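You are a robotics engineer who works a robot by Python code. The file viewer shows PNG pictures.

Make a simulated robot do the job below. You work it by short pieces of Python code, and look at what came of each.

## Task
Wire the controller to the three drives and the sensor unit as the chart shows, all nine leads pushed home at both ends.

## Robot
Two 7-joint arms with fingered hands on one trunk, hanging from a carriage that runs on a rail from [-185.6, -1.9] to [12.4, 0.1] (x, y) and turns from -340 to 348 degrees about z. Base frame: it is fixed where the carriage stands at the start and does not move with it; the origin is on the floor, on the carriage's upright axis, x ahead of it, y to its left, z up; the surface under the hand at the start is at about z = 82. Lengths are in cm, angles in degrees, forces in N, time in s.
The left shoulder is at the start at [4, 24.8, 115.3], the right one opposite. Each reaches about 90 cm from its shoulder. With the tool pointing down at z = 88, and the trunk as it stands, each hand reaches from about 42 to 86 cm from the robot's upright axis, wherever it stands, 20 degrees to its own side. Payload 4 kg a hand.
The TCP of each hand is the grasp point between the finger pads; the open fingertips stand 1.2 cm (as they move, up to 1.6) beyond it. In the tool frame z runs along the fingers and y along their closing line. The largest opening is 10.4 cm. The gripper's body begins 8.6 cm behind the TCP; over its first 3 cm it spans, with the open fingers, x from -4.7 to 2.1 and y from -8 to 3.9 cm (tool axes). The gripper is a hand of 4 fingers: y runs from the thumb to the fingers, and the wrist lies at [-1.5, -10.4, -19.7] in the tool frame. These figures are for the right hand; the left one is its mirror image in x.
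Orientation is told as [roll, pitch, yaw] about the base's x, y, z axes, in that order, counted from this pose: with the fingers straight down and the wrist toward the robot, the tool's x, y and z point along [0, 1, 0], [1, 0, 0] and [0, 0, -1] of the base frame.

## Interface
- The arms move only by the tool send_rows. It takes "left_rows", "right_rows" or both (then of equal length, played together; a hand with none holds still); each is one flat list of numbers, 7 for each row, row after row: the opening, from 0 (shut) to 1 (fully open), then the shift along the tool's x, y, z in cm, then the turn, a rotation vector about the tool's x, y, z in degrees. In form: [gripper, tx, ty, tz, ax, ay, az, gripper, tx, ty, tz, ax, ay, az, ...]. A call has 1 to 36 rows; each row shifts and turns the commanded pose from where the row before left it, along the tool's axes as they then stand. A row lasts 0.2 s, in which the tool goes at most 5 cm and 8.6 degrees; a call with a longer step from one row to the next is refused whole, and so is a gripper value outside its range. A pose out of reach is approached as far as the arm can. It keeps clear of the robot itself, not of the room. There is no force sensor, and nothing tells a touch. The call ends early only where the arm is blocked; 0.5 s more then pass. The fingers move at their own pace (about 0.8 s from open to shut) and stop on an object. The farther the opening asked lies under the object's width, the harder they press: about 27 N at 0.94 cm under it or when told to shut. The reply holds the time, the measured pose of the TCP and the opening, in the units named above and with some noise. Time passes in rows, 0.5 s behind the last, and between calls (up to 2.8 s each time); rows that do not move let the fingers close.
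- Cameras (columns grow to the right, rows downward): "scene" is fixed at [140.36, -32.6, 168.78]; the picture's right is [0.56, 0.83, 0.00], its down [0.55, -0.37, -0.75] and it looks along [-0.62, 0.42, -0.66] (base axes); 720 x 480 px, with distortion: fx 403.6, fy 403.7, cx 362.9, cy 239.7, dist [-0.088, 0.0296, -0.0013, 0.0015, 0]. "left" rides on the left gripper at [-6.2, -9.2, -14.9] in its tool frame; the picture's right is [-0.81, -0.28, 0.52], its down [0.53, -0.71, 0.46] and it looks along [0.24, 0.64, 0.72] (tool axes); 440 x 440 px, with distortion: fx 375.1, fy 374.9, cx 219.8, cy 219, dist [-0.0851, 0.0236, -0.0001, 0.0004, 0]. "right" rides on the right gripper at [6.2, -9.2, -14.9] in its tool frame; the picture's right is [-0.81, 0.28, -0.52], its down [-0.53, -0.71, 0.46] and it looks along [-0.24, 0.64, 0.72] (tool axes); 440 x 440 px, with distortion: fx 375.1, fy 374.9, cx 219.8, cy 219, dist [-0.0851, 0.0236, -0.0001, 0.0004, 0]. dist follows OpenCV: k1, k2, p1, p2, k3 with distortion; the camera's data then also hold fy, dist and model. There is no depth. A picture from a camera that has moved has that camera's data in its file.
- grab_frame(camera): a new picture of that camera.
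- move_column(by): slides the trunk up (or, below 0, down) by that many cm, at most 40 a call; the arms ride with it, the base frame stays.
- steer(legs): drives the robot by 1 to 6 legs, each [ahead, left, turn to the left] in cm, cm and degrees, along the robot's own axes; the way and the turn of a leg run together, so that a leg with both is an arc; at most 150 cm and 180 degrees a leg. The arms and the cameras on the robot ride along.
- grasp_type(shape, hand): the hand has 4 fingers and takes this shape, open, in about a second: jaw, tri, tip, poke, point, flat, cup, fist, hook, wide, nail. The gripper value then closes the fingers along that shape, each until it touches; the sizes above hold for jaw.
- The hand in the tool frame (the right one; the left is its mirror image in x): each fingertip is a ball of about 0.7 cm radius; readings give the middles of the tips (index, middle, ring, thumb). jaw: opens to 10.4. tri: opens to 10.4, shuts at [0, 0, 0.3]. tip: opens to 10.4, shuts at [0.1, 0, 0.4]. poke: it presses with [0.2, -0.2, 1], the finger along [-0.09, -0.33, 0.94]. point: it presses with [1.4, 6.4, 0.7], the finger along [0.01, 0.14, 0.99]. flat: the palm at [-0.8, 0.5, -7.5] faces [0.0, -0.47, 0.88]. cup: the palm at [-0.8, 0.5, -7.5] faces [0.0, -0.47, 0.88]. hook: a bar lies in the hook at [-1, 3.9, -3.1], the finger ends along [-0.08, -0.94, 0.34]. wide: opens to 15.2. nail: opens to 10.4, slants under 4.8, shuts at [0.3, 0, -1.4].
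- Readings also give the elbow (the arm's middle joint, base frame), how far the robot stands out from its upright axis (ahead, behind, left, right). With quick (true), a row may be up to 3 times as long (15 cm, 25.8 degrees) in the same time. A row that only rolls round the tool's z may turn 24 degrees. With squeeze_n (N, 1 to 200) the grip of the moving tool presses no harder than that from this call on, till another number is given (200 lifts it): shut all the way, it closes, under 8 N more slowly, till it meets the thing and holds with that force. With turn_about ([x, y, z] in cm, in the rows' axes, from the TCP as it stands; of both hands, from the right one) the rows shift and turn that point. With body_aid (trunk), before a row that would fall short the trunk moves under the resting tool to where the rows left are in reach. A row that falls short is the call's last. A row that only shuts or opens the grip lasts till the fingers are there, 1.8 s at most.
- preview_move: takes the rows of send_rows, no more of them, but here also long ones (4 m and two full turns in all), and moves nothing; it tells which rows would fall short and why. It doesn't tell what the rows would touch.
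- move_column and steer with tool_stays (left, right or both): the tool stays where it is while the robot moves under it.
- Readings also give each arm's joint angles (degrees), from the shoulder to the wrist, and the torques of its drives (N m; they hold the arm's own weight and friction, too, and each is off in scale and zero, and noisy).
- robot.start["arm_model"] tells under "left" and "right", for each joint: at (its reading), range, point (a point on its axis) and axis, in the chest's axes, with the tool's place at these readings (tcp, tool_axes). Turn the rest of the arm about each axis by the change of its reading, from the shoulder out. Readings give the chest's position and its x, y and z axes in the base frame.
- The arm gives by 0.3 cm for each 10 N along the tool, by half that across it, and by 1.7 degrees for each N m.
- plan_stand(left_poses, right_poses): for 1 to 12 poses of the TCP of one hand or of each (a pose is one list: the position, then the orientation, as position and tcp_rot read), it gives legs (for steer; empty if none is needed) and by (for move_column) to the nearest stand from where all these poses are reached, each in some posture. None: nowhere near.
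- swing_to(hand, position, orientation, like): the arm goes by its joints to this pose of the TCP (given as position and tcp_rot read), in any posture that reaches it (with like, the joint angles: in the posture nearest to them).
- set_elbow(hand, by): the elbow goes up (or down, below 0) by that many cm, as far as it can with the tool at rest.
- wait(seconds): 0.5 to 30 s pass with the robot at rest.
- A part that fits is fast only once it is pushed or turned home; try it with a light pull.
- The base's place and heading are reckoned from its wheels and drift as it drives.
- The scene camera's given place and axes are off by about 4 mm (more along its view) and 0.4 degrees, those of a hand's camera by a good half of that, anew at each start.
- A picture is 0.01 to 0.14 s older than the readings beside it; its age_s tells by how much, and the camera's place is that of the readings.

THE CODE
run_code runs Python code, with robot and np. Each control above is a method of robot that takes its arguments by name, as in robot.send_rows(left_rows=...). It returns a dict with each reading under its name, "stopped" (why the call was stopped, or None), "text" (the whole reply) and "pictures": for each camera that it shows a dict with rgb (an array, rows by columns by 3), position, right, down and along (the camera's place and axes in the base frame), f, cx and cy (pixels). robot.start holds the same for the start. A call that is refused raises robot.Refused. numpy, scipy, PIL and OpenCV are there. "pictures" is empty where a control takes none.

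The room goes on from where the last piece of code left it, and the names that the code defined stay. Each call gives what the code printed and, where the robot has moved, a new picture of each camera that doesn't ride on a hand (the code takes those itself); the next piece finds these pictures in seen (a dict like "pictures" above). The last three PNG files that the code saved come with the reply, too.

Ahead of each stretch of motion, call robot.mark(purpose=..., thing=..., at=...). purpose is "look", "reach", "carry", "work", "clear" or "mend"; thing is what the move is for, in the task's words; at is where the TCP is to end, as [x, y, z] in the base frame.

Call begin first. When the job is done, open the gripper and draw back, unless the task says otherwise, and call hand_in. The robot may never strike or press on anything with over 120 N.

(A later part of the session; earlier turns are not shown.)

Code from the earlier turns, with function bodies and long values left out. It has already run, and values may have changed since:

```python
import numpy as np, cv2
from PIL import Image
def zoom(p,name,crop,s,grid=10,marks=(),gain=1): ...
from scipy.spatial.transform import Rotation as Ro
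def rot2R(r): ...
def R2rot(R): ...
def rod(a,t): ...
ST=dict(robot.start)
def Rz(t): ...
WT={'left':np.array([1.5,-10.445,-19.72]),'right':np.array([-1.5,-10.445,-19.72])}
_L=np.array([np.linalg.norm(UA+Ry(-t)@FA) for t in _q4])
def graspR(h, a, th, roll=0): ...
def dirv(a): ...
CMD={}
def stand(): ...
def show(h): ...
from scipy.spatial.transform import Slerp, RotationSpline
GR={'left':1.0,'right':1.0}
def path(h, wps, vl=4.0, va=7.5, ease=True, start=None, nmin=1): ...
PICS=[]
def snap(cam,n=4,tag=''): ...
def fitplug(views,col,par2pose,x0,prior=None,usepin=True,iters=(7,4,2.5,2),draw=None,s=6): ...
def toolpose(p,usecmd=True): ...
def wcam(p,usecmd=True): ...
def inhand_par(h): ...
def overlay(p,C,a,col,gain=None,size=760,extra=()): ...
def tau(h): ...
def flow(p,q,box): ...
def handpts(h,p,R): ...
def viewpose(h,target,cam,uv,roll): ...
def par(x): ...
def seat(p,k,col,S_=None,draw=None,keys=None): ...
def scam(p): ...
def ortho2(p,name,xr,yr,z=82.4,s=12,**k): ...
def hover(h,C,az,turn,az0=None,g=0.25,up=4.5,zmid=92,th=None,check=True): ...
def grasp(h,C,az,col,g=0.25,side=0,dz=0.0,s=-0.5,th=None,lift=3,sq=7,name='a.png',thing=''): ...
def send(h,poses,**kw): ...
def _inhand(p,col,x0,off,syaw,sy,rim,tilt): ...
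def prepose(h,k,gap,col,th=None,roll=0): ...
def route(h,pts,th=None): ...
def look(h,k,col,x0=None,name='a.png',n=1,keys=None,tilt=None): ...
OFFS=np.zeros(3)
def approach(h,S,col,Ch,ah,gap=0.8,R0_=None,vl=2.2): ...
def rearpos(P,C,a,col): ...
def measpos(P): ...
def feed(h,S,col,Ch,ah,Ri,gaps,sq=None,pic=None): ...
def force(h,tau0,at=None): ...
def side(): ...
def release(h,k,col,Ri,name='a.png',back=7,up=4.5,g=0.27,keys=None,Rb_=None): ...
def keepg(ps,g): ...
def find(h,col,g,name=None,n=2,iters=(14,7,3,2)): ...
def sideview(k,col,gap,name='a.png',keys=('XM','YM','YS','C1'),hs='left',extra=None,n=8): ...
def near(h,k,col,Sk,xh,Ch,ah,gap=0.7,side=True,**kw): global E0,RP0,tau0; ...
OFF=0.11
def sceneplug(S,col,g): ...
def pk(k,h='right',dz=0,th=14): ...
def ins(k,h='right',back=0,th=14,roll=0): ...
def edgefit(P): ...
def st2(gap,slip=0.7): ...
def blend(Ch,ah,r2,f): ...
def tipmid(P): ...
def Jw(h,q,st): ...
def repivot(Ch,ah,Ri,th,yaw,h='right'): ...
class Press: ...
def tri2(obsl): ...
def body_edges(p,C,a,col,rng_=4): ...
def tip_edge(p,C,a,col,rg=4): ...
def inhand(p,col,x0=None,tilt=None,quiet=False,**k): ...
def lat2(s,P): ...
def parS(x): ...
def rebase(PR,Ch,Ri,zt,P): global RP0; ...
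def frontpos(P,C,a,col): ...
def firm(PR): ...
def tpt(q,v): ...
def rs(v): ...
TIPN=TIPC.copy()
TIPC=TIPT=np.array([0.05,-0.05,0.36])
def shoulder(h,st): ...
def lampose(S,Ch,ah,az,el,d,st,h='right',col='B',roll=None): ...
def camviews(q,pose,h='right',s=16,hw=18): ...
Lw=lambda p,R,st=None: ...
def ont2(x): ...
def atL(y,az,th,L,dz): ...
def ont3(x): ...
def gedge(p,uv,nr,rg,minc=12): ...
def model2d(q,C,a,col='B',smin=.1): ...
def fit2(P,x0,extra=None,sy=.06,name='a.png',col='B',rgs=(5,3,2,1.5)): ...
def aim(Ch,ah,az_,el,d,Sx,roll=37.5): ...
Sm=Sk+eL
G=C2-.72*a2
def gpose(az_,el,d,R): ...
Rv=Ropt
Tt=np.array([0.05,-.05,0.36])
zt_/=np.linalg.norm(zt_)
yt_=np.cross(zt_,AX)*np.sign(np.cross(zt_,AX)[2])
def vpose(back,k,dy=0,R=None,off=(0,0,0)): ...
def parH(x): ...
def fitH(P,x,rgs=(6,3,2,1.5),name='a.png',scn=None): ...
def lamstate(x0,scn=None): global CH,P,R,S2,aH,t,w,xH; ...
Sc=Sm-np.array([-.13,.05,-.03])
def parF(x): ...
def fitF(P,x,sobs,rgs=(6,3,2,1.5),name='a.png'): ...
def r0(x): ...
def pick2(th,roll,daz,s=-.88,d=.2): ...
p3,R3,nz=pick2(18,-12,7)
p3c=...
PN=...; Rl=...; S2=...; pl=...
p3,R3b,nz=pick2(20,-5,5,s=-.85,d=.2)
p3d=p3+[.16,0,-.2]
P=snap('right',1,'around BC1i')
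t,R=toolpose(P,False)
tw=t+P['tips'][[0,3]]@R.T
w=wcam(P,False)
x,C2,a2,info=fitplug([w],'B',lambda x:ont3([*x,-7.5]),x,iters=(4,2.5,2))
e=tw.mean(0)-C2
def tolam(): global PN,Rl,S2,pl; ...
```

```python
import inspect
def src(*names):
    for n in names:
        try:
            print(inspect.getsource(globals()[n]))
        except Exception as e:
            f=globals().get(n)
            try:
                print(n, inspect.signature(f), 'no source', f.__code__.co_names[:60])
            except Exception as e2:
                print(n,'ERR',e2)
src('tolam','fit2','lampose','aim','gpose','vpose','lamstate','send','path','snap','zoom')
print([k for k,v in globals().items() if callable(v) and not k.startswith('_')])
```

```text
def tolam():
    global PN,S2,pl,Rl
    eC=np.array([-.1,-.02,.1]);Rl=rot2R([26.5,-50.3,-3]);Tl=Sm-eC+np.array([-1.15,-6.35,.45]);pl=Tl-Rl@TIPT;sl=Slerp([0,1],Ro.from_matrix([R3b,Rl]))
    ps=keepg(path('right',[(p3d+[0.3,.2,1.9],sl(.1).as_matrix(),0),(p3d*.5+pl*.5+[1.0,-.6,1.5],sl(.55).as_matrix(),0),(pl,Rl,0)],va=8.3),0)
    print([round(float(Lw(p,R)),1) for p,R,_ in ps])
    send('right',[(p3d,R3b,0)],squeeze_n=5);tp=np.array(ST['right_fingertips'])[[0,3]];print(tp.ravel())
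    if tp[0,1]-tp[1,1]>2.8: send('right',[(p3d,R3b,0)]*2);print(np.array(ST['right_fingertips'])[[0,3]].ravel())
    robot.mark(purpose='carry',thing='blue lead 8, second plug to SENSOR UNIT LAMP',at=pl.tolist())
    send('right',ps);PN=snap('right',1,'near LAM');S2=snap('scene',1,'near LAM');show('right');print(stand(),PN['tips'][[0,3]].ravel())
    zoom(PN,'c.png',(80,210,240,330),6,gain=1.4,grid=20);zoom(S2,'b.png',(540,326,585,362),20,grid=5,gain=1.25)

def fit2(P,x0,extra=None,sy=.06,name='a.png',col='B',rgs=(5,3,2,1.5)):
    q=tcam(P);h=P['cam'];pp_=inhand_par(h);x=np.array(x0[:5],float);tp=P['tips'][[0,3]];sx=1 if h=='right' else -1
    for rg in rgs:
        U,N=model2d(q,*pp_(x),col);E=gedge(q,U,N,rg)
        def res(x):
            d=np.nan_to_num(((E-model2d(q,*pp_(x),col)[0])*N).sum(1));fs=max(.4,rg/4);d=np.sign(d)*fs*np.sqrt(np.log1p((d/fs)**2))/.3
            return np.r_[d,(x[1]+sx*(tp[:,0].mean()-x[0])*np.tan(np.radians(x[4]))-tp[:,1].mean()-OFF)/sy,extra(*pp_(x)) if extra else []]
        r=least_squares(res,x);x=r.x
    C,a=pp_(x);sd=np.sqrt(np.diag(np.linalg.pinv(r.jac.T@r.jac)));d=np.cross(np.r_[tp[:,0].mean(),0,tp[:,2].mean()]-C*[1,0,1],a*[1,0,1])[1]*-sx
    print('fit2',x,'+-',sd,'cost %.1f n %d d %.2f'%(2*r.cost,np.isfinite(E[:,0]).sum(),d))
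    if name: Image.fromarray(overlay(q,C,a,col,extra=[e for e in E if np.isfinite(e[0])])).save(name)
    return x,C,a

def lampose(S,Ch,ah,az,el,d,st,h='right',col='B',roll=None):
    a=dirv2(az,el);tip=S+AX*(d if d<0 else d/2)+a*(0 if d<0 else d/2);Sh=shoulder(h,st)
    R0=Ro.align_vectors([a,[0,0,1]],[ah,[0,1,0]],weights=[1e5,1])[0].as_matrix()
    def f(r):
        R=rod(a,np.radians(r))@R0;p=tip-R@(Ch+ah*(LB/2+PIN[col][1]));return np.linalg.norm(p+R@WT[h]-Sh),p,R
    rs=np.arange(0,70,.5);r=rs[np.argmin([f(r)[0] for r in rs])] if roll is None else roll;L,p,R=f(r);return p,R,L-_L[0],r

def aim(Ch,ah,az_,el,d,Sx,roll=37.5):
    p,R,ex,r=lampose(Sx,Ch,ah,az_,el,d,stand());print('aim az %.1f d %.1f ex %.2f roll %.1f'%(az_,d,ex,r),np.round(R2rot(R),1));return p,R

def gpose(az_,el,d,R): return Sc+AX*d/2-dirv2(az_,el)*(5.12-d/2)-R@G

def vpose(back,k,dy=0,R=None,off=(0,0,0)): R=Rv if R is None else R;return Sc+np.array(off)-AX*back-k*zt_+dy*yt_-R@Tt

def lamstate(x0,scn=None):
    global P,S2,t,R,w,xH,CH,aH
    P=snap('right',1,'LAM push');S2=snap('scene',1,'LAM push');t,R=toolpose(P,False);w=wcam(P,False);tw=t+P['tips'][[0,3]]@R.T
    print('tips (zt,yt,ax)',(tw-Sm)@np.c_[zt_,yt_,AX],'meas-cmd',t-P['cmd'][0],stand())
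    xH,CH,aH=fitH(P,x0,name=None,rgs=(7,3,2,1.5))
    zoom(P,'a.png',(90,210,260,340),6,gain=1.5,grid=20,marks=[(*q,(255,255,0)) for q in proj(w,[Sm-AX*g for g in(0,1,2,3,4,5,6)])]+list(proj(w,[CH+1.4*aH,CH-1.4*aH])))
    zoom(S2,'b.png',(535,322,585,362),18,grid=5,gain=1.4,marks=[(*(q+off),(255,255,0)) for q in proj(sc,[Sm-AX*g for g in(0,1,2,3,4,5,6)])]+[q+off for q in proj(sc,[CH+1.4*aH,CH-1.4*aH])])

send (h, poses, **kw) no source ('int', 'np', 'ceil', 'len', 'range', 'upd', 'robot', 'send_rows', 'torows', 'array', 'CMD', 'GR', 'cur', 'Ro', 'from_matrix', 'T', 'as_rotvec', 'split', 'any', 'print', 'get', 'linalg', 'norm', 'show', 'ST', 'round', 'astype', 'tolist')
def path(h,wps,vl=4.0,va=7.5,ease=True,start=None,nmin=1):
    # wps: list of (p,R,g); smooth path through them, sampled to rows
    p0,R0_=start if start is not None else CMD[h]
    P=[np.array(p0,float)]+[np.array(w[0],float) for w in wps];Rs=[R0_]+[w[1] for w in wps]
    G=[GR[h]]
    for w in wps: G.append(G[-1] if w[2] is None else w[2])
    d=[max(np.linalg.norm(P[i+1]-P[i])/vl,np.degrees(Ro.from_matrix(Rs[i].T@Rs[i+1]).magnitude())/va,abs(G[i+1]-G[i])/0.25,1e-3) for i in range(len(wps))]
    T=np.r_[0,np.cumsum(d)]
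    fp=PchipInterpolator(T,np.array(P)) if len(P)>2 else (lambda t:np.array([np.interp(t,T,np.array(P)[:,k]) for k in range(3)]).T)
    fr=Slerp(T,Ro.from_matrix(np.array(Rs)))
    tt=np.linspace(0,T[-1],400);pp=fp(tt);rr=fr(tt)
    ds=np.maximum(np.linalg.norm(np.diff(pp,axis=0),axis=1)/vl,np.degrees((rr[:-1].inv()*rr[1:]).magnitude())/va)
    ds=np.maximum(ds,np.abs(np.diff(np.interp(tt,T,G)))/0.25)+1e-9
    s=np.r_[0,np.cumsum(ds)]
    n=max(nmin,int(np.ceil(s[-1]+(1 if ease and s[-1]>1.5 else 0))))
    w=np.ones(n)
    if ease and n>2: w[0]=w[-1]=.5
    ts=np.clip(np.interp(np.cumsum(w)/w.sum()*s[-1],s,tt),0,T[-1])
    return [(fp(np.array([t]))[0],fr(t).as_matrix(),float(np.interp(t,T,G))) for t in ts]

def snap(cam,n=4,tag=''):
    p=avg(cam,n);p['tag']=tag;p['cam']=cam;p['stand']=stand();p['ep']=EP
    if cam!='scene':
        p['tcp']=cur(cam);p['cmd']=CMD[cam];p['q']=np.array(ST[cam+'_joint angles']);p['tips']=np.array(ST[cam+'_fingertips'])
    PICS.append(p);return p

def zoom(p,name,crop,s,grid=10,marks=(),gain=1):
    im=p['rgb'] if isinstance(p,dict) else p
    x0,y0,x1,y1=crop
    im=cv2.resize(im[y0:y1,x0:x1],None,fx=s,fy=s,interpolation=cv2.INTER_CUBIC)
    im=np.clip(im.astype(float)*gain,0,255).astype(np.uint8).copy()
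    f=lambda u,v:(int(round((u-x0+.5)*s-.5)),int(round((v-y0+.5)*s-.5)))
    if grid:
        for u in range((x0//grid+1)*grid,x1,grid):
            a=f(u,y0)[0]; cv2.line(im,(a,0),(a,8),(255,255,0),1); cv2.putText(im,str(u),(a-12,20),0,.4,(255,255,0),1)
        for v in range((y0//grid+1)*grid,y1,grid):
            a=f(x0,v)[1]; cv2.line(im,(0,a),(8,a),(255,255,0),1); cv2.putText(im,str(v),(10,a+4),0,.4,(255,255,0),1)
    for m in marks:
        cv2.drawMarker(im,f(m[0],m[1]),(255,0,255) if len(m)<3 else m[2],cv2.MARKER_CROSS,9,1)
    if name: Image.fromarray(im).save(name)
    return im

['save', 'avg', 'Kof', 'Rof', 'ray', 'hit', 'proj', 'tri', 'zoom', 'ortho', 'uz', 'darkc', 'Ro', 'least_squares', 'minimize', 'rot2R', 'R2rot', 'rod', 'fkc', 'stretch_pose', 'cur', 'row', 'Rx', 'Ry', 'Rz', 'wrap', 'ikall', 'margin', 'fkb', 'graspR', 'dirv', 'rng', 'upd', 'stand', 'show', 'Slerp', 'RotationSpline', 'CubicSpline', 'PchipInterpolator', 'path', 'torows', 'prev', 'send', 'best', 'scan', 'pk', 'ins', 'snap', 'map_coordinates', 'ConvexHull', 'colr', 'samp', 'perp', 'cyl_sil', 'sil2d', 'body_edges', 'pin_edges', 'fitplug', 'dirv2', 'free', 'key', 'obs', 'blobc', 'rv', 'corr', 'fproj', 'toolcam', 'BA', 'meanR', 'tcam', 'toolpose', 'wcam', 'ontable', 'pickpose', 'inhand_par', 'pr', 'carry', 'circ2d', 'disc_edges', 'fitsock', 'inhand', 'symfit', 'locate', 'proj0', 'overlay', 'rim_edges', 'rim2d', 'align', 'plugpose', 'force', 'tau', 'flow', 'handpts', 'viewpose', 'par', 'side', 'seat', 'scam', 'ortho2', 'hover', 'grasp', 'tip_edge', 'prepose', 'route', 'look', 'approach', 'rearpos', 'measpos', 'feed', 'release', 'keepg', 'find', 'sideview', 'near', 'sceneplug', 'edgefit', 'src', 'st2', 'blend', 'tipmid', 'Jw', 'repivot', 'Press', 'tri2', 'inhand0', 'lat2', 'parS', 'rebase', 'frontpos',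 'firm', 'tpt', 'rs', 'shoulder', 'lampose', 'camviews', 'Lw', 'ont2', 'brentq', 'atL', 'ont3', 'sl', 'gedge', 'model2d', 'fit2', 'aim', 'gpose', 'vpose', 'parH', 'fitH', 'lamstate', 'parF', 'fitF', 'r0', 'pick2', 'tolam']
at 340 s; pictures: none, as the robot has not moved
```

```python
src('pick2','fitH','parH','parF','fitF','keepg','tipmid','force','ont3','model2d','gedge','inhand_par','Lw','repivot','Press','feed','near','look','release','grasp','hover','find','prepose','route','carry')
P=snap('right',3,'straddle');S2=snap('scene',3,'straddle')
zoom(P,'a.png',(0,0,440,440),2,gain=1.3,grid=40)
Image.fromarray(S2['rgb']).resize((1440,960),Image.BICUBIC).save('b.png')
print(stand());show('right');print(CMD['right'][0],R2rot(CMD['right'][1]),GR)
```

```text
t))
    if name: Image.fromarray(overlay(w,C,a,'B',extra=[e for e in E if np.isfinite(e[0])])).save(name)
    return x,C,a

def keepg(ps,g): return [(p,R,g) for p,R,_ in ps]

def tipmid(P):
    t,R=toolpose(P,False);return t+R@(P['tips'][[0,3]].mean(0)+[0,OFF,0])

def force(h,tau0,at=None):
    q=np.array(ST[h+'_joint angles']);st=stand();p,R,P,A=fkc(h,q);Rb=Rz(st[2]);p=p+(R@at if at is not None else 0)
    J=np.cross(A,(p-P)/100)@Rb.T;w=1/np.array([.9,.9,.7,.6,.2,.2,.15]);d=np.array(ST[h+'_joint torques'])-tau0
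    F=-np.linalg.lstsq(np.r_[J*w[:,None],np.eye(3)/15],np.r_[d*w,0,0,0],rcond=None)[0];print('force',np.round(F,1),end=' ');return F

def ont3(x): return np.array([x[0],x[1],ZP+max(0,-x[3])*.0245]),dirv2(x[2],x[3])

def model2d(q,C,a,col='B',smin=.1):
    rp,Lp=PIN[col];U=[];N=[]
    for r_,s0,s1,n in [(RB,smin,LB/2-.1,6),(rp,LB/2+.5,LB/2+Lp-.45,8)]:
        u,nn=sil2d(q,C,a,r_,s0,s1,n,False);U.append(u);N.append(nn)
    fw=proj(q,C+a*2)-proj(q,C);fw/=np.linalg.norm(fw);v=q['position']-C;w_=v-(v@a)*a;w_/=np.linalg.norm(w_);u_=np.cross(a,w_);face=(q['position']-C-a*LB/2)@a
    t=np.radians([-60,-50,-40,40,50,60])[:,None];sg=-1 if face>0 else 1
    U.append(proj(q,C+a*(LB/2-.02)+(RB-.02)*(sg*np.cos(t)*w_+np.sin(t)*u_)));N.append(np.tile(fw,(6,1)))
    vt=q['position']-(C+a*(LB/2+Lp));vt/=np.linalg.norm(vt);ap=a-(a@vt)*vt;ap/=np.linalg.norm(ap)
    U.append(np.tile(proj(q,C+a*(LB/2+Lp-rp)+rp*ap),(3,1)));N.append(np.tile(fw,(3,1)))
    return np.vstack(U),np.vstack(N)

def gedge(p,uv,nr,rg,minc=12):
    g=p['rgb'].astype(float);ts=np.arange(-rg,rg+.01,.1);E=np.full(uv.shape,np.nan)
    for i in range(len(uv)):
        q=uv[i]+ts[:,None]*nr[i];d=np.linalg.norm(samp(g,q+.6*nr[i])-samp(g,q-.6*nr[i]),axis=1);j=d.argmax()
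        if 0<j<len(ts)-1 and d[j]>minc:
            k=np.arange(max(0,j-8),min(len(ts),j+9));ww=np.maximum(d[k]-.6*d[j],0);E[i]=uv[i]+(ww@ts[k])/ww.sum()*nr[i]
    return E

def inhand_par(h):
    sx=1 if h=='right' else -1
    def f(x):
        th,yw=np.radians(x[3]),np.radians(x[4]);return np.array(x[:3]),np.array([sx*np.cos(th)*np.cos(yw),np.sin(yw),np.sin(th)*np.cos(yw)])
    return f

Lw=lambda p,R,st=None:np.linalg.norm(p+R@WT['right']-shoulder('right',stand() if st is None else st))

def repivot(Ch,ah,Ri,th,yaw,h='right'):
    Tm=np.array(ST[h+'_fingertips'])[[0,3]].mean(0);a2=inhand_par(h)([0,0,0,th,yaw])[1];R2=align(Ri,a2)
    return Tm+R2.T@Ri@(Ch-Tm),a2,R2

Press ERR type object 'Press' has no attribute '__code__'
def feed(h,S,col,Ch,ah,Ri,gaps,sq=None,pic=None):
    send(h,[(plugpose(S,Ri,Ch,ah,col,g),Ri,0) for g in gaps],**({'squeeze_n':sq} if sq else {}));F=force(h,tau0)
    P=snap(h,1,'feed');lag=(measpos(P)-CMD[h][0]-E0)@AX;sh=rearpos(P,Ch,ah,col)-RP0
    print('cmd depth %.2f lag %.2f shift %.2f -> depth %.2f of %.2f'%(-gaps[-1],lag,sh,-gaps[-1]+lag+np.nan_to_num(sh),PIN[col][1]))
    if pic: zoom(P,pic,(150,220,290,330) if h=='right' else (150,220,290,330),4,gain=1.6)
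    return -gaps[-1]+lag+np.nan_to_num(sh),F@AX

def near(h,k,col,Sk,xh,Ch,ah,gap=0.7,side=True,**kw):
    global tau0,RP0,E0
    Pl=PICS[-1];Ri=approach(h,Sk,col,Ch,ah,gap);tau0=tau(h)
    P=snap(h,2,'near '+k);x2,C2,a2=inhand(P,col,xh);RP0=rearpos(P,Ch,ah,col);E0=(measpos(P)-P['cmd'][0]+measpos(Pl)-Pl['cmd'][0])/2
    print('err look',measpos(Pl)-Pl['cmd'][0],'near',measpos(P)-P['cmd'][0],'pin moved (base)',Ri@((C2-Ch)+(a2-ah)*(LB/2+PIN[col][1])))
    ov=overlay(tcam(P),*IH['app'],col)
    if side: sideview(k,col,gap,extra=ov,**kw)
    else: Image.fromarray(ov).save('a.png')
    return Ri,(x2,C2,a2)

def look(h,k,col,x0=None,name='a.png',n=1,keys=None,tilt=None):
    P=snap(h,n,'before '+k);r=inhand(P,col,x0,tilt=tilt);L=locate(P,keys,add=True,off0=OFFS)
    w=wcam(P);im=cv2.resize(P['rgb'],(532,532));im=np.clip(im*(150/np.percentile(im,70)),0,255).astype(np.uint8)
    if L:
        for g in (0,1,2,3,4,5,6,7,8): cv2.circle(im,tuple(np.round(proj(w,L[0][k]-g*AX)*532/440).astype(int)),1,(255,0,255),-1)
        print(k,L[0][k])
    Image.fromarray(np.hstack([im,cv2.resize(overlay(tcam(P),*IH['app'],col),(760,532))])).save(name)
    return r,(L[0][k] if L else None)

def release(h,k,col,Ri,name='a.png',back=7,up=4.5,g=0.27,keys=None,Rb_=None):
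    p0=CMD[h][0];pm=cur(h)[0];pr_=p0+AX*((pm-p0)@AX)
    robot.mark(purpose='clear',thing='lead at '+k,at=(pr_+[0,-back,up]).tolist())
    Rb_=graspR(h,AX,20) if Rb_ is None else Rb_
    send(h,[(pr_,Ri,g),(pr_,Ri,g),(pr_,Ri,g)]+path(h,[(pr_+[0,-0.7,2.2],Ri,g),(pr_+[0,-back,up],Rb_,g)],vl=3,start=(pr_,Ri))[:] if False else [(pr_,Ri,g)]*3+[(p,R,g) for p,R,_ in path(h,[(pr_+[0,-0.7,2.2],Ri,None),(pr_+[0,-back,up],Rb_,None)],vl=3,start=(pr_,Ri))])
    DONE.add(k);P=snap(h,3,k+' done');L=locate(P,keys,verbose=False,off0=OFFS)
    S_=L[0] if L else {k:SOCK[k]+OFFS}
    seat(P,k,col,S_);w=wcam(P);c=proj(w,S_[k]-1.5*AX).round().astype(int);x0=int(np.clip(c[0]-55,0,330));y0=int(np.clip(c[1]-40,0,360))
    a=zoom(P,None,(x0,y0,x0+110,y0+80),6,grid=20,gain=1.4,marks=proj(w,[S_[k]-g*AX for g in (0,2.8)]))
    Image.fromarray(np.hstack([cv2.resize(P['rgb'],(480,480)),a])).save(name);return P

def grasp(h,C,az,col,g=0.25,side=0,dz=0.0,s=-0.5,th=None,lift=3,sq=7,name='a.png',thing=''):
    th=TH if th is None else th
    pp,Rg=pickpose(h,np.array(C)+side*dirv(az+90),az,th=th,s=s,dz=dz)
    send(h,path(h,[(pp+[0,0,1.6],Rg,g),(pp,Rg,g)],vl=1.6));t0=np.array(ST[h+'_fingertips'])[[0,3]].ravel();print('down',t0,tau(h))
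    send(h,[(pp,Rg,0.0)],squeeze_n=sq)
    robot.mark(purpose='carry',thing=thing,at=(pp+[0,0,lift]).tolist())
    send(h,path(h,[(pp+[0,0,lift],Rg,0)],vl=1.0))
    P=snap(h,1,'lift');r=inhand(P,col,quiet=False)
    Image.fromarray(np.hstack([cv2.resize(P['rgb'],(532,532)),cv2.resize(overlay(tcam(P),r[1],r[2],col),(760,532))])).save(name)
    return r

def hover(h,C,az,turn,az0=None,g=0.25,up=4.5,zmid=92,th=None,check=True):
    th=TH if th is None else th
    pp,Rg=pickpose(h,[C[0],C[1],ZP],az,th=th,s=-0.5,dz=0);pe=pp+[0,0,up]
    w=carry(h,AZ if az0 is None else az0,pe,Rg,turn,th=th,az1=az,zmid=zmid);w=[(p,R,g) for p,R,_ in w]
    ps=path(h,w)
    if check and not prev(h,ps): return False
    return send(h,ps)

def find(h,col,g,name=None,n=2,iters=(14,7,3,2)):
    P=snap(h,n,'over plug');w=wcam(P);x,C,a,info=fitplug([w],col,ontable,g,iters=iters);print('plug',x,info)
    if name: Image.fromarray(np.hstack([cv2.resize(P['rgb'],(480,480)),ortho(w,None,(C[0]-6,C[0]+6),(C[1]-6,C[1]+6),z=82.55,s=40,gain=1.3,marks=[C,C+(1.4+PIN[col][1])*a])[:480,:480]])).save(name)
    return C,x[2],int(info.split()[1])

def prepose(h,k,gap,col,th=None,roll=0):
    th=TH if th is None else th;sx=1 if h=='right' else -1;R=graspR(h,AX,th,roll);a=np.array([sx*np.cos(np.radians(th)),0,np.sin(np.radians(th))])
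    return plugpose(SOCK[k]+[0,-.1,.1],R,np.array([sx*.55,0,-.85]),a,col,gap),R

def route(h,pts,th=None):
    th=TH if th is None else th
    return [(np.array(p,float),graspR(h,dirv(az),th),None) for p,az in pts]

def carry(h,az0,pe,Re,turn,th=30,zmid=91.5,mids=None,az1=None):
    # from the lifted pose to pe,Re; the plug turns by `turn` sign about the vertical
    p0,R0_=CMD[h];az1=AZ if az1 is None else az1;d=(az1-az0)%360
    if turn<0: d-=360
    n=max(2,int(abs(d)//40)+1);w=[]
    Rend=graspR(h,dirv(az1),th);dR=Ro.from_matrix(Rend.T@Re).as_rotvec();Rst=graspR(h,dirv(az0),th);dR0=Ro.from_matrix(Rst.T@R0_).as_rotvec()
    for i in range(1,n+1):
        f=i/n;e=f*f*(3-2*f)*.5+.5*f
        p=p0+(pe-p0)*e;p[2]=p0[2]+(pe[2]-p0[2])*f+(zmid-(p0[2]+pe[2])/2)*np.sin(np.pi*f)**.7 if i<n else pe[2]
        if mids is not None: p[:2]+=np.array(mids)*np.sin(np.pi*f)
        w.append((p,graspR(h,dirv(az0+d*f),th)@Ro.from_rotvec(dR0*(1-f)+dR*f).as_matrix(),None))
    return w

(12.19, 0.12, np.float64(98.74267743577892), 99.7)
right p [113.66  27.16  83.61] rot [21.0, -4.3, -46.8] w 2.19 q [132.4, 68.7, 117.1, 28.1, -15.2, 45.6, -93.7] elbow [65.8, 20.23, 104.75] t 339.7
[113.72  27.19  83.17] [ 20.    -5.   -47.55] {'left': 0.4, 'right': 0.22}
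at 340 s; pictures: a.png, b.png
```

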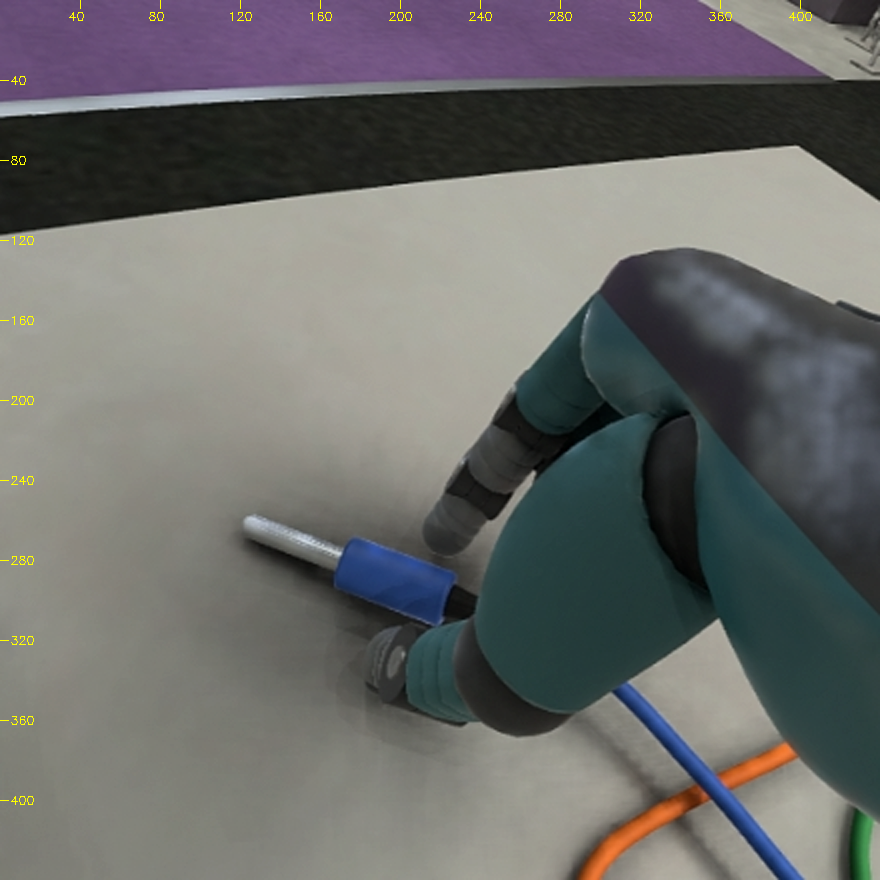

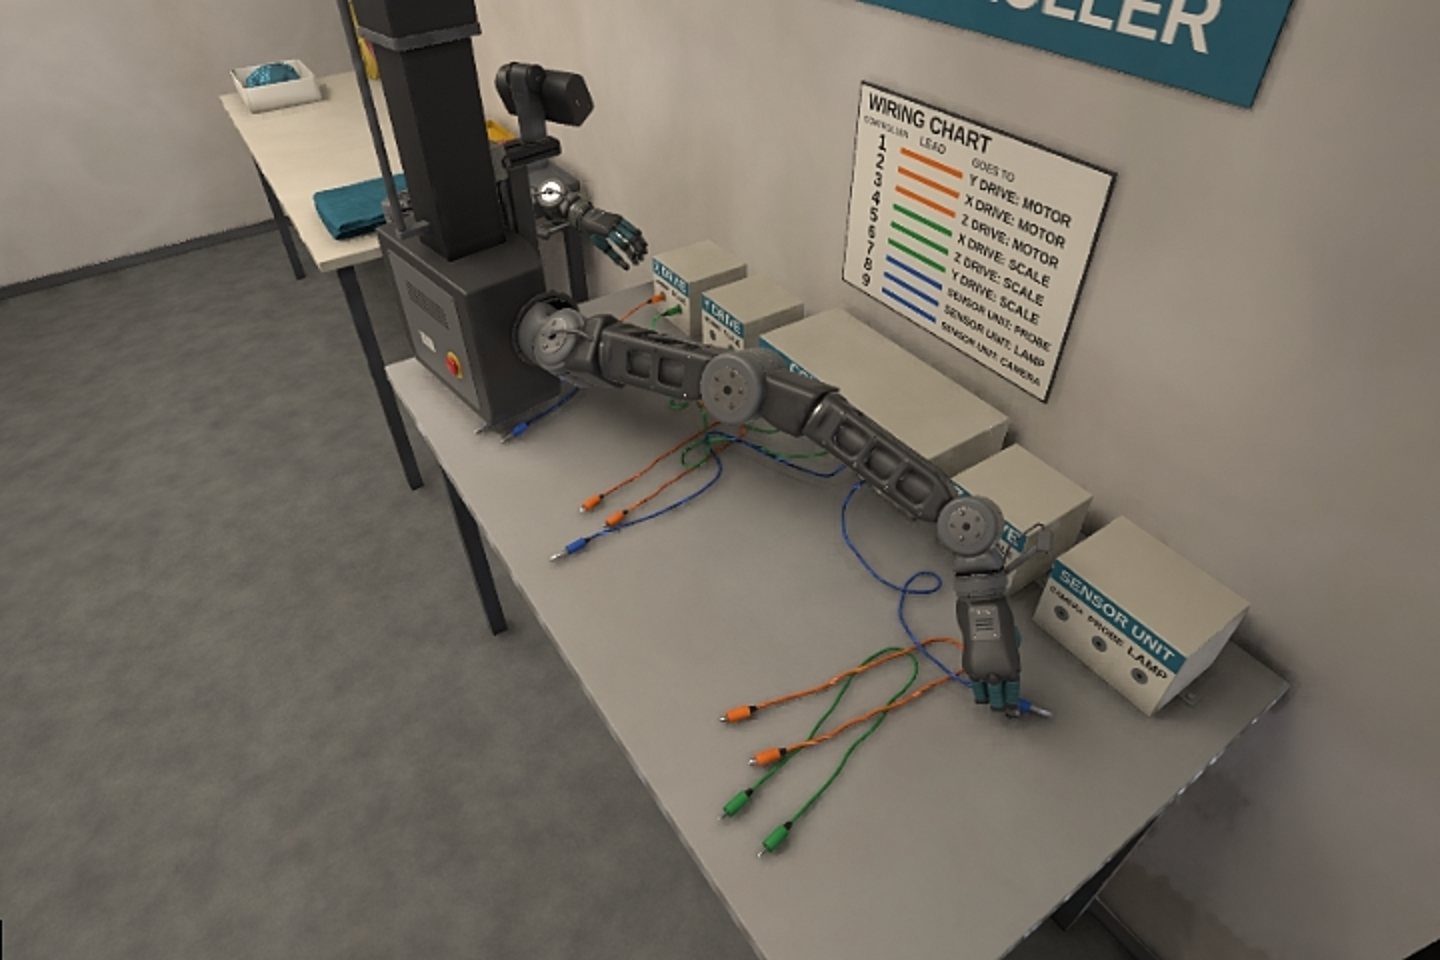

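```python
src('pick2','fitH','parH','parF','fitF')
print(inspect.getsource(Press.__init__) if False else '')
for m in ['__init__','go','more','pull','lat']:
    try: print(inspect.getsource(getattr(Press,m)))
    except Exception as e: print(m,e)
print('TIPT',TIPT,'TIPN',TIPN,'Sm',Sm,'Sc',Sc,'zt_',zt_,'yt_',yt_,'Tt',Tt,'G',G,'Rv',R2rot(Rv),'WT',WT,'OFF',OFF,'OFFS',OFFS)
print(np.array(ST['right_fingertips']))
```

```text
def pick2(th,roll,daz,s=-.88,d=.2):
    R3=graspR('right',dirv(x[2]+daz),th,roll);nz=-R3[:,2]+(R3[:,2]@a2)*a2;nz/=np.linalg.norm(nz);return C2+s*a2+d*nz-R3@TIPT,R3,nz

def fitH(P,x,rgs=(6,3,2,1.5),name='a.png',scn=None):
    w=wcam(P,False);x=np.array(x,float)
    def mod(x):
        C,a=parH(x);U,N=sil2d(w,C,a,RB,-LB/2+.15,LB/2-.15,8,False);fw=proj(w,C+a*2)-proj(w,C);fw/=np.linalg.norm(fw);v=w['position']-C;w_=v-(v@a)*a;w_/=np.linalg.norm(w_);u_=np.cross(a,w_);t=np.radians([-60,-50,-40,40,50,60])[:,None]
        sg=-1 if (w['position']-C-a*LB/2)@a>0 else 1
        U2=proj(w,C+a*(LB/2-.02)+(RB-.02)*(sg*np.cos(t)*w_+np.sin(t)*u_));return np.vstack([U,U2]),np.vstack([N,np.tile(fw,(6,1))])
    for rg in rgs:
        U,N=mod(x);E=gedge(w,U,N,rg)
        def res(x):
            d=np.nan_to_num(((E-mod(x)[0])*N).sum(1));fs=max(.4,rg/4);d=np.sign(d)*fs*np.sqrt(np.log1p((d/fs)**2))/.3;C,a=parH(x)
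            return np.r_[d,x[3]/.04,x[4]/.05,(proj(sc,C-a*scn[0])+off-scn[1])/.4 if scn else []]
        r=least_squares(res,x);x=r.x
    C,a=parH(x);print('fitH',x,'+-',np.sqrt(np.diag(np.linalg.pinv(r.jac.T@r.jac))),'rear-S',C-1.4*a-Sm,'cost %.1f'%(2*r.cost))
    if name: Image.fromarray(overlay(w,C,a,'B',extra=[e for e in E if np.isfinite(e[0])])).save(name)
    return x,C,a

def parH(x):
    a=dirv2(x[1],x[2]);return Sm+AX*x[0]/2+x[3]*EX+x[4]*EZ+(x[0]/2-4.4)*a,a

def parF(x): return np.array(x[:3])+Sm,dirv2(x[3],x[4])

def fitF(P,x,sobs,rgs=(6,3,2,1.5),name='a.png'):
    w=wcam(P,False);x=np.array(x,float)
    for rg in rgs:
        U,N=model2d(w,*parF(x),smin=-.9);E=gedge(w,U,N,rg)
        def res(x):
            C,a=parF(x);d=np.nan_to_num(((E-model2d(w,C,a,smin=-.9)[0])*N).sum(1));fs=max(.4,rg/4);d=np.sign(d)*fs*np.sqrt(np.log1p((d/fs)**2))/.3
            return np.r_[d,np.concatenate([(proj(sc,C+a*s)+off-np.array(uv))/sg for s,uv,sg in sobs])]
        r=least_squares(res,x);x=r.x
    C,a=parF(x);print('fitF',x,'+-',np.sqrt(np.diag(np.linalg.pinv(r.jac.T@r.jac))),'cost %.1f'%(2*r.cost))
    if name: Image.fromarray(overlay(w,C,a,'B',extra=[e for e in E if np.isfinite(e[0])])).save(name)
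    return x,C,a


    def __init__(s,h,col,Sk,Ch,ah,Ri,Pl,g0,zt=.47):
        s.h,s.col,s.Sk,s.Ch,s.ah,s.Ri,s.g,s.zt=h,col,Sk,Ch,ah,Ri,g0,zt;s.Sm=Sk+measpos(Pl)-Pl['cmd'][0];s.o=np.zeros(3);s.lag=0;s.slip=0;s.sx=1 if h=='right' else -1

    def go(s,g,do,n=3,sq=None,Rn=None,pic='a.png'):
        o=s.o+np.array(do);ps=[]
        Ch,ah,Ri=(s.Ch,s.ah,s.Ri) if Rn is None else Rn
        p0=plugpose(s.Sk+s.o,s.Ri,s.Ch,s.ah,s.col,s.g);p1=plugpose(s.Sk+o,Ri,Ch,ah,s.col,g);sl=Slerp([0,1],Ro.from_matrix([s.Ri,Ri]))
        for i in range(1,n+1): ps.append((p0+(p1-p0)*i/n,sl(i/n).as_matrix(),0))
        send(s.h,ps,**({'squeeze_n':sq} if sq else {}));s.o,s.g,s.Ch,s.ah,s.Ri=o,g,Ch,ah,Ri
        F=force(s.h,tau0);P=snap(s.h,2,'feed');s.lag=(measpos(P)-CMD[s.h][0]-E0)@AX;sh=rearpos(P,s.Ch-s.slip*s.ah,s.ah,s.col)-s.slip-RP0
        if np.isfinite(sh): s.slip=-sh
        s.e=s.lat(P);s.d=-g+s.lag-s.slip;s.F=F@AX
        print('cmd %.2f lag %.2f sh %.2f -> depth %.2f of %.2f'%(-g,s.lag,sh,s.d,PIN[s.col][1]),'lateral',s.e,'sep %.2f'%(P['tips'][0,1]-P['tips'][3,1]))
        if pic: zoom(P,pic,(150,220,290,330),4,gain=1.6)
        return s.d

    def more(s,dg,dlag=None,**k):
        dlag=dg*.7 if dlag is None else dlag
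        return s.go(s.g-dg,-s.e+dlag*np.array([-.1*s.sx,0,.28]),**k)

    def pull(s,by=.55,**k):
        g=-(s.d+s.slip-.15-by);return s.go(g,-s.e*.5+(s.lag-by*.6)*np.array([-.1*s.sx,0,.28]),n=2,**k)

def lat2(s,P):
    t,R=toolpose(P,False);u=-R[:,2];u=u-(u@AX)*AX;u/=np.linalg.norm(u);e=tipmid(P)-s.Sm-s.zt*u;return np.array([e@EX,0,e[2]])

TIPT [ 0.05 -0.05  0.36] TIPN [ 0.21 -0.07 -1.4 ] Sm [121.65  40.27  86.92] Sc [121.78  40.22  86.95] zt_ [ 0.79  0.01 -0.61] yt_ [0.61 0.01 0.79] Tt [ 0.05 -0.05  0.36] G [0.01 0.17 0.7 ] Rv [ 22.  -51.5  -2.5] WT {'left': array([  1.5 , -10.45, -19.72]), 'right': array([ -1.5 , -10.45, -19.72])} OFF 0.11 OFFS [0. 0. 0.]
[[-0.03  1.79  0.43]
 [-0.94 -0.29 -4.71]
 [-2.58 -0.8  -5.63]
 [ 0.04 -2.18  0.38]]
at 340 s; pictures: none, as the robot has not moved
```

```python
print(x,C2,a2)
t,R=toolpose(P,False);tw=t+P['tips'][[0,3]]@R.T;print(tw)
w=wcam(P,False)
xx,Cq,aq,info=fitplug([w],'B',ont3,x,iters=(5,3,2));print(xx,Cq,aq,info)
for ro in (-6,0,6):
    Rn=rod(aq,np.radians(ro))@R3b;th_=P['tips'][3];pn=p3d+R3b@th_-Rn@th_
    print(ro,'tips z',(pn+P['tips'][[0,3]]@Rn.T)[:,2],'Lw',Lw(pn,Rn),np.round(R2rot(Rn),1))
print(tau('right'))
for Q in PICS[-14:]:
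    if Q['cam']=='right':
        t_,R_=toolpose(Q,False);print(Q['tag'],np.round(Q['cmd'][0],2),np.round(t_-Q['cmd'][0],2),np.round((t_+Q['tips'][[0,3]]@R_.T)[:,2],2))
```

```text
[114.35  27.69  37.73] [114.35  27.69  82.74] [ 0.78  0.61 -0.13]
[[114.92  25.91  83.24]
 [112.23  28.83  83.02]]
Traceback (most recent call last):
  File "code188", line 4, in <module>
    xx,Cq,aq,info=fitplug([w],'B',ont3,x,iters=(5,3,2));print(xx,Cq,aq,info)
                  ~~~~~~~^^^^^^^^^^^^^^^^^^^^^^^^^^^^^^
  File "code21", line 59, in fitplug
    C,a=par2pose(x);pin=usepin and it>=2
        ~~~~~~~~^^^
  File "code161", line 7, in ont3
    def ont3(x): return np.array([x[0],x[1],ZP+max(0,-x[3])*.0245]),dirv2(x[2],x[3])
                                                      ~^^^
IndexError: index 3 is out of bounds for axis 0 with size 3
at 340 s; pictures: none, as the robot has not moved
```

```python
xx,Cq,aq,info=fitplug([w],'B',ont3,[x[0],x[1],x[2],-7.5],iters=(5,3,2));print(xx,Cq,aq,info)
for ro in (-6,0,6):
    Rn=rod(aq,np.radians(ro))@R3b;th_=P['tips'][3];pn=p3d+R3b@th_-Rn@th_
    print(ro,'tips z',(pn+P['tips'][[0,3]]@Rn.T)[:,2],'Lw',Lw(pn,Rn),np.round(R2rot(Rn),1))
print(tau('right'))
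for Q in PICS[-16:]:
    if Q['cam']=='right':
        t_,R_=toolpose(Q,False);print(Q['tag'],np.round(Q['cmd'][0],2),np.round(R2rot(Q['cmd'][1]),1),np.round(t_-Q['cmd'][0],2),np.round((t_+Q['tips'][[0,3]]@R_.T)[:,2],2))
```

```text
[114.45  27.7   39.68  -3.21] [114.45  27.7   82.63] [ 0.77  0.64 -0.06] n 43 mad 0.32 mean 0.29
-6 tips z [83.33 82.64] Lw 66.79859641416678 [ 19.7 -11.  -47.2]
0 tips z [82.92 82.64] Lw 67.42810831313356 [ 20.   -5.  -47.6]
6 tips z [82.5  82.64] Lw 68.13672817542137 [ 20.3   1.  -47.9]
[  4.25 -14.82  -1.39  -6.09   0.04  -0.08  -0.2 ]
LAM push [120.21  34.14  87.01] [ 22.  -51.5  -2.5] [-0.06  0.05  0.01] [88.34 85.15]
LAM out [120.21  34.14  87.01] [ 22.  -51.5  -2.5] [-0.06  0.05  0.01] [88.34 85.15]
cord [120.21  34.14  87.01] [ 22.  -51.5  -2.5] [-0.06  0.05  0.01] [88.34 85.15]
caught [120.21  34.14  87.01] [ 22.  -51.5  -2.5] [-0.06  0.06  0.01] [87.22 86.48]
laid [112.72  25.58  83.54] [ 30.   0. -32.] [-0.16  0.09  0.15] [83.46 83.55]
laid 2 [112.72  25.58  83.34] [ 30.   0. -32.] [-0.15  0.05  0.17] [83.13 83.24]
around BC1f [113.6   26.86  83.28] [ 14.   -8.  -45.4] [-0.26 -0.05  0.24] [83.32 83.04]
around BC1g [113.59  27.2   83.24] [ 18.  -12.  -45.6] [-0.27 -0.2   0.34] [83.51 82.9 ]
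around BC1h [113.85  27.39  83.1 ] [ 18.  -12.  -48.6] [-0.2  -0.03  0.46] [83.49 82.97]
around BC1i [113.72  27.19  83.17] [ 20.   -5.  -47.6] [-0.14 -0.05  0.35] [83.24 83.02]
straddle [113.72  27.19  83.17] [ 20.   -5.  -47.6] [-0.14 -0.05  0.35] [83.24 83.02]
at 340 s; pictures: none, as the robot has not moved
```

```python
robot.mark(purpose='reach',thing='blue lead 8, second plug',at=p3d.tolist())
Rn=rod(aq,np.radians(3.0))@R3b;th_=P['tips'][3];pn=p3d+R3b@th_-Rn@th_+[0,0,.03];print(Lw(pn,Rn))
send('right',[(pn,Rn,.2),(pn,Rn,0)],squeeze_n=5);p3d,R3b=pn,Rn
tp=np.array(ST['right_fingertips'])[[0,3]];print(tp.ravel())
if tp[0,1]-tp[1,1]>2.8: send('right',[(p3d,R3b,0)]*2);print(np.array(ST['right_fingertips'])[[0,3]].ravel())
P=snap('right',2,'closed');t,R=toolpose(P,False);print(t-p3d,t+P['tips'][[0,3]]@R.T)
x2,C2h,a2h=fit2(P,[0.85,0.0,0.95,27,0],name='a.png');print('world',t+R@C2h,R@a2h)
zoom(P,'b.png',(100,220,280,380),5,gain=1.3,grid=20)
```

```text
67.77358330239959
r p [113.62  27.22  83.34] err [-0.11  0.05  0.25] w 0.59 q [133, 72, 120, 23, -14, 49, -96] t 341.1
[ 0.12  1.    0.4   0.07 -1.35  0.36]
[-0.1   0.06  0.19] [[114.51  26.67  82.97]
 [112.85  28.35  82.95]]
fit2 [ 0.63  0.    0.95 29.78  6.09] +- [0.02 0.04 0.08 0.5  0.29] cost 9.8 n 33 d 0.22
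world [114.32  27.86  82.63] [ 0.79  0.59 -0.14]
at 341 s; pictures: scene, a.png, b.png
```

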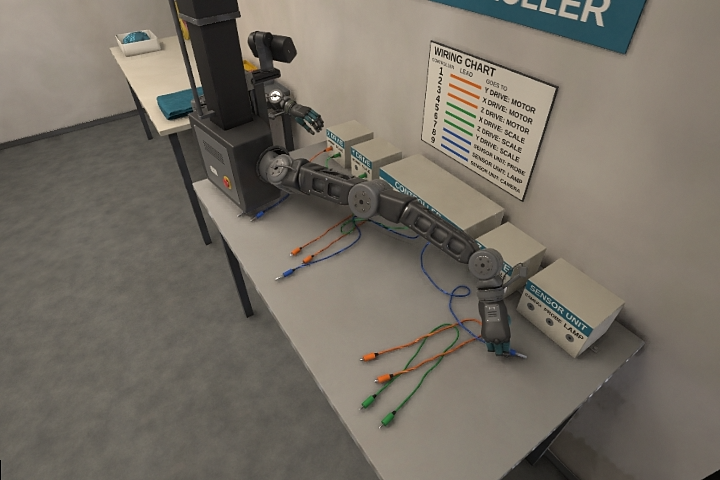

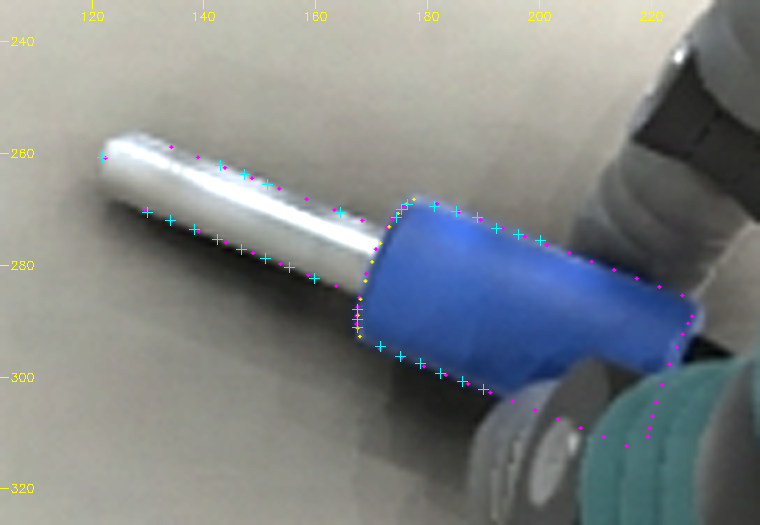

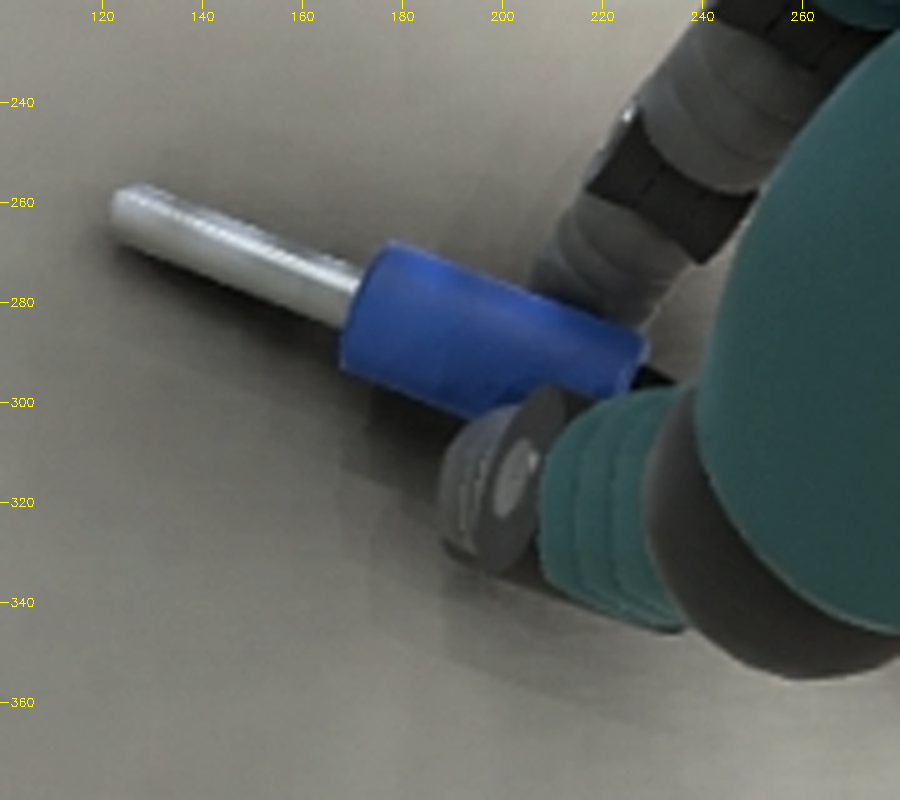

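```python
import time
print(stand(),shoulder('right',stand()),_L)
Tm=P['tips'][[0,3]].mean(0)+[0,OFF,0];print('Tm',Tm)
def piv(th,yaw,Ch=C2h,ah=a2h):
    g_=Ch+((Tm-Ch)@ah)*ah;s_=(Ch-g_)@ah;a=inhand_par('right')([0,0,0,th,yaw])[1];return g_+s_*a,a
for th in (25,30,35,42):
    Ch,ah=piv(th,3)
    for az_ in (78,82,86,90.5):
        print(th,az_,[ '%.2f'%lampose(Sc,Ch,ah,az_,0,D,stand())[2] for D in (-.5,.45,.8,1.2,2,3)],np.round(R2rot(lampose(Sc,Ch,ah,az_,0,.8,stand())[1]),1))
t0=time.time();fit2(P,[0.85,0.0,0.95,27,0],name=None);print(time.time()-t0)
t0=time.time();lampose(Sc,Ch,ah,az_,0,1,stand());print(time.time()-t0)
for Q in PICS[-60:]:
    if Q['cam']=='right' and 'LAM' in Q['tag']:
        t_,R_=toolpose(Q,False);print(Q['tag'],np.round(Q['cmd'][0],2),np.round(R2rot(Q['cmd'][1]),1),np.round(t_-Q['cmd'][0],2),'L %.2f'%Lw(*Q['cmd'],Q['stand']),Q['q'][3],np.round(Q['tips'][[0,3]].ravel(),2))
```

```text
(12.22, 0.17, np.float64(98.74267743577892), 99.69) [36.15  7.9  99.69] [67.89 67.89 67.89 ... 23.71 23.65 23.6 ]
Tm [ 0.1  -0.07  0.38]
25 78 ['-1.09', '-0.76', '-0.61', '-0.44', '-0.10', '0.33'] [ 21.2 -51.4  -7.2]
25 82 ['-0.78', '-0.48', '-0.35', '-0.20', '0.09', '0.48'] [ 21.2 -51.9  -3.1]
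25 86 ['-0.30', '-0.03', '0.07', '0.20', '0.45', '0.78'] [ 21.1 -52.4   0.9]
25 90.5 ['0.43', '0.65', '0.74', '0.83', '1.04', '1.30'] [ 21.1 -52.4   5.4]
30 78 ['-1.09', '-0.77', '-0.64', '-0.48', '-0.16', '0.26'] [ 26.4 -50.4  -7.3]
30 82 ['-0.61', '-0.33', '-0.21', '-0.08', '0.20', '0.56'] [ 26.3 -50.9  -3.2]
30 86 ['0.03', '0.27', '0.37', '0.49', '0.72', '1.03'] [ 26.3 -50.9   0.8]
30 90.5 ['0.94', '1.13', '1.21', '1.30', '1.49', '1.73'] [ 26.2 -51.4   5.3]
35 78 ['-0.91', '-0.62', '-0.49', '-0.34', '-0.03', '0.36'] [ 31.6 -48.9  -7.4]
35 82 ['-0.27', '-0.01', '0.10', '0.22', '0.48', '0.82'] [ 31.5 -49.4  -3.4]
35 86 ['0.53', '0.74', '0.83', '0.94', '1.16', '1.44'] [ 31.4 -49.9   0.7]
35 90.5 ['1.60', '1.77', '1.84', '1.92', '2.09', '2.31'] [ 31.4 -49.9   5.2]
42 78 ['-0.39', '-0.13', '-0.01', '0.13', '0.40', '0.76'] [ 38.8 -46.4  -7.6]
42 82 ['0.46', '0.69', '0.78', '0.90', '1.13', '1.44'] [ 38.8 -46.9  -3.6]
42 86 ['1.46', '1.65', '1.73', '1.82', '2.01', '2.26'] [ 38.8 -46.9   0.4]
42 90.5 ['2.74', '2.89', '2.95', '3.02', '3.16', '3.35'] [ 38.7 -47.4   4.9]
fit2 [ 0.63  0.    0.95 29.78  6.09] +- [0.02 0.04 0.08 0.5  0.29] cost 9.8 n 33 d 0.22
0.8572914600372314
0.009451866149902344
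LAM from stage [113.85  27.04  82.76] [37.  0. -9.] [ 0.1  -0.1   0.44] L 65.82 37.3 [ 0.12  1.22  0.49  0.08 -1.38  0.3 ]
before LAM [120.91  32.04  87.22] [ 23.  -51.4  -1.4] [-0.13  0.02  0.03] L 67.07 29.7 [ 0.13  1.19  0.49  0.11 -1.39  0.24]
LAM b [120.91  32.04  87.22] [ 23.  -51.4  -1.4] [-0.14  0.04  0.03] L 67.07 29.7 [ 0.13  1.19  0.49  0.11 -1.39  0.24]
near LAM [120.3   34.28  87.39] [ 29.9 -49.2  -3.2] [-0.14  0.08 -0.04] L 67.28 27.1 [ 0.13  1.19  0.49  0.11 -1.39  0.24]
in LAM [120.35  35.4   87.51] [ 29.9 -49.2  -3.2] [-0.03 -0.07  0.03] L 67.58 23.0 [ 0.13  1.19  0.49  0.11 -1.39  0.24]
in LAM [120.7   36.19  87.25] [ 22.  -51.5  -2.5] [-0.13 -0.02  0.13] L 67.80 19.0 [ 0.01  1.15  0.43  0.02 -1.3   0.31]
LAM free [120.7   34.32  87.06] [ 22.  -51.5  -2.5] [-0.09  0.04  0.01] L 67.30 26.6 [-0.07  2.08  0.42 -0.04 -2.21  0.33]
LAM push [121.27  34.37  87.36] [ 22.  -51.5  -2.5] [-0.16  0.04 -0.1 ] L 67.75 17.3 [ 0.28  0.5   0.15 -0.05 -0.53  0.09]
LAM push [120.21  34.14  87.01] [ 22.  -51.5  -2.5] [-0.06  0.05  0.01] L 66.83 32.1 [ 0.01  2.03  0.45  0.01 -2.16  0.34]
LAM out [120.21  34.14  87.01] [ 22.  -51.5  -2.5] [-0.06  0.05  0.01] L 66.83 32.1 [ 0.01  2.03  0.45  0.01 -2.16  0.34]
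at 341 s; pictures: none, as the robot has not moved
```

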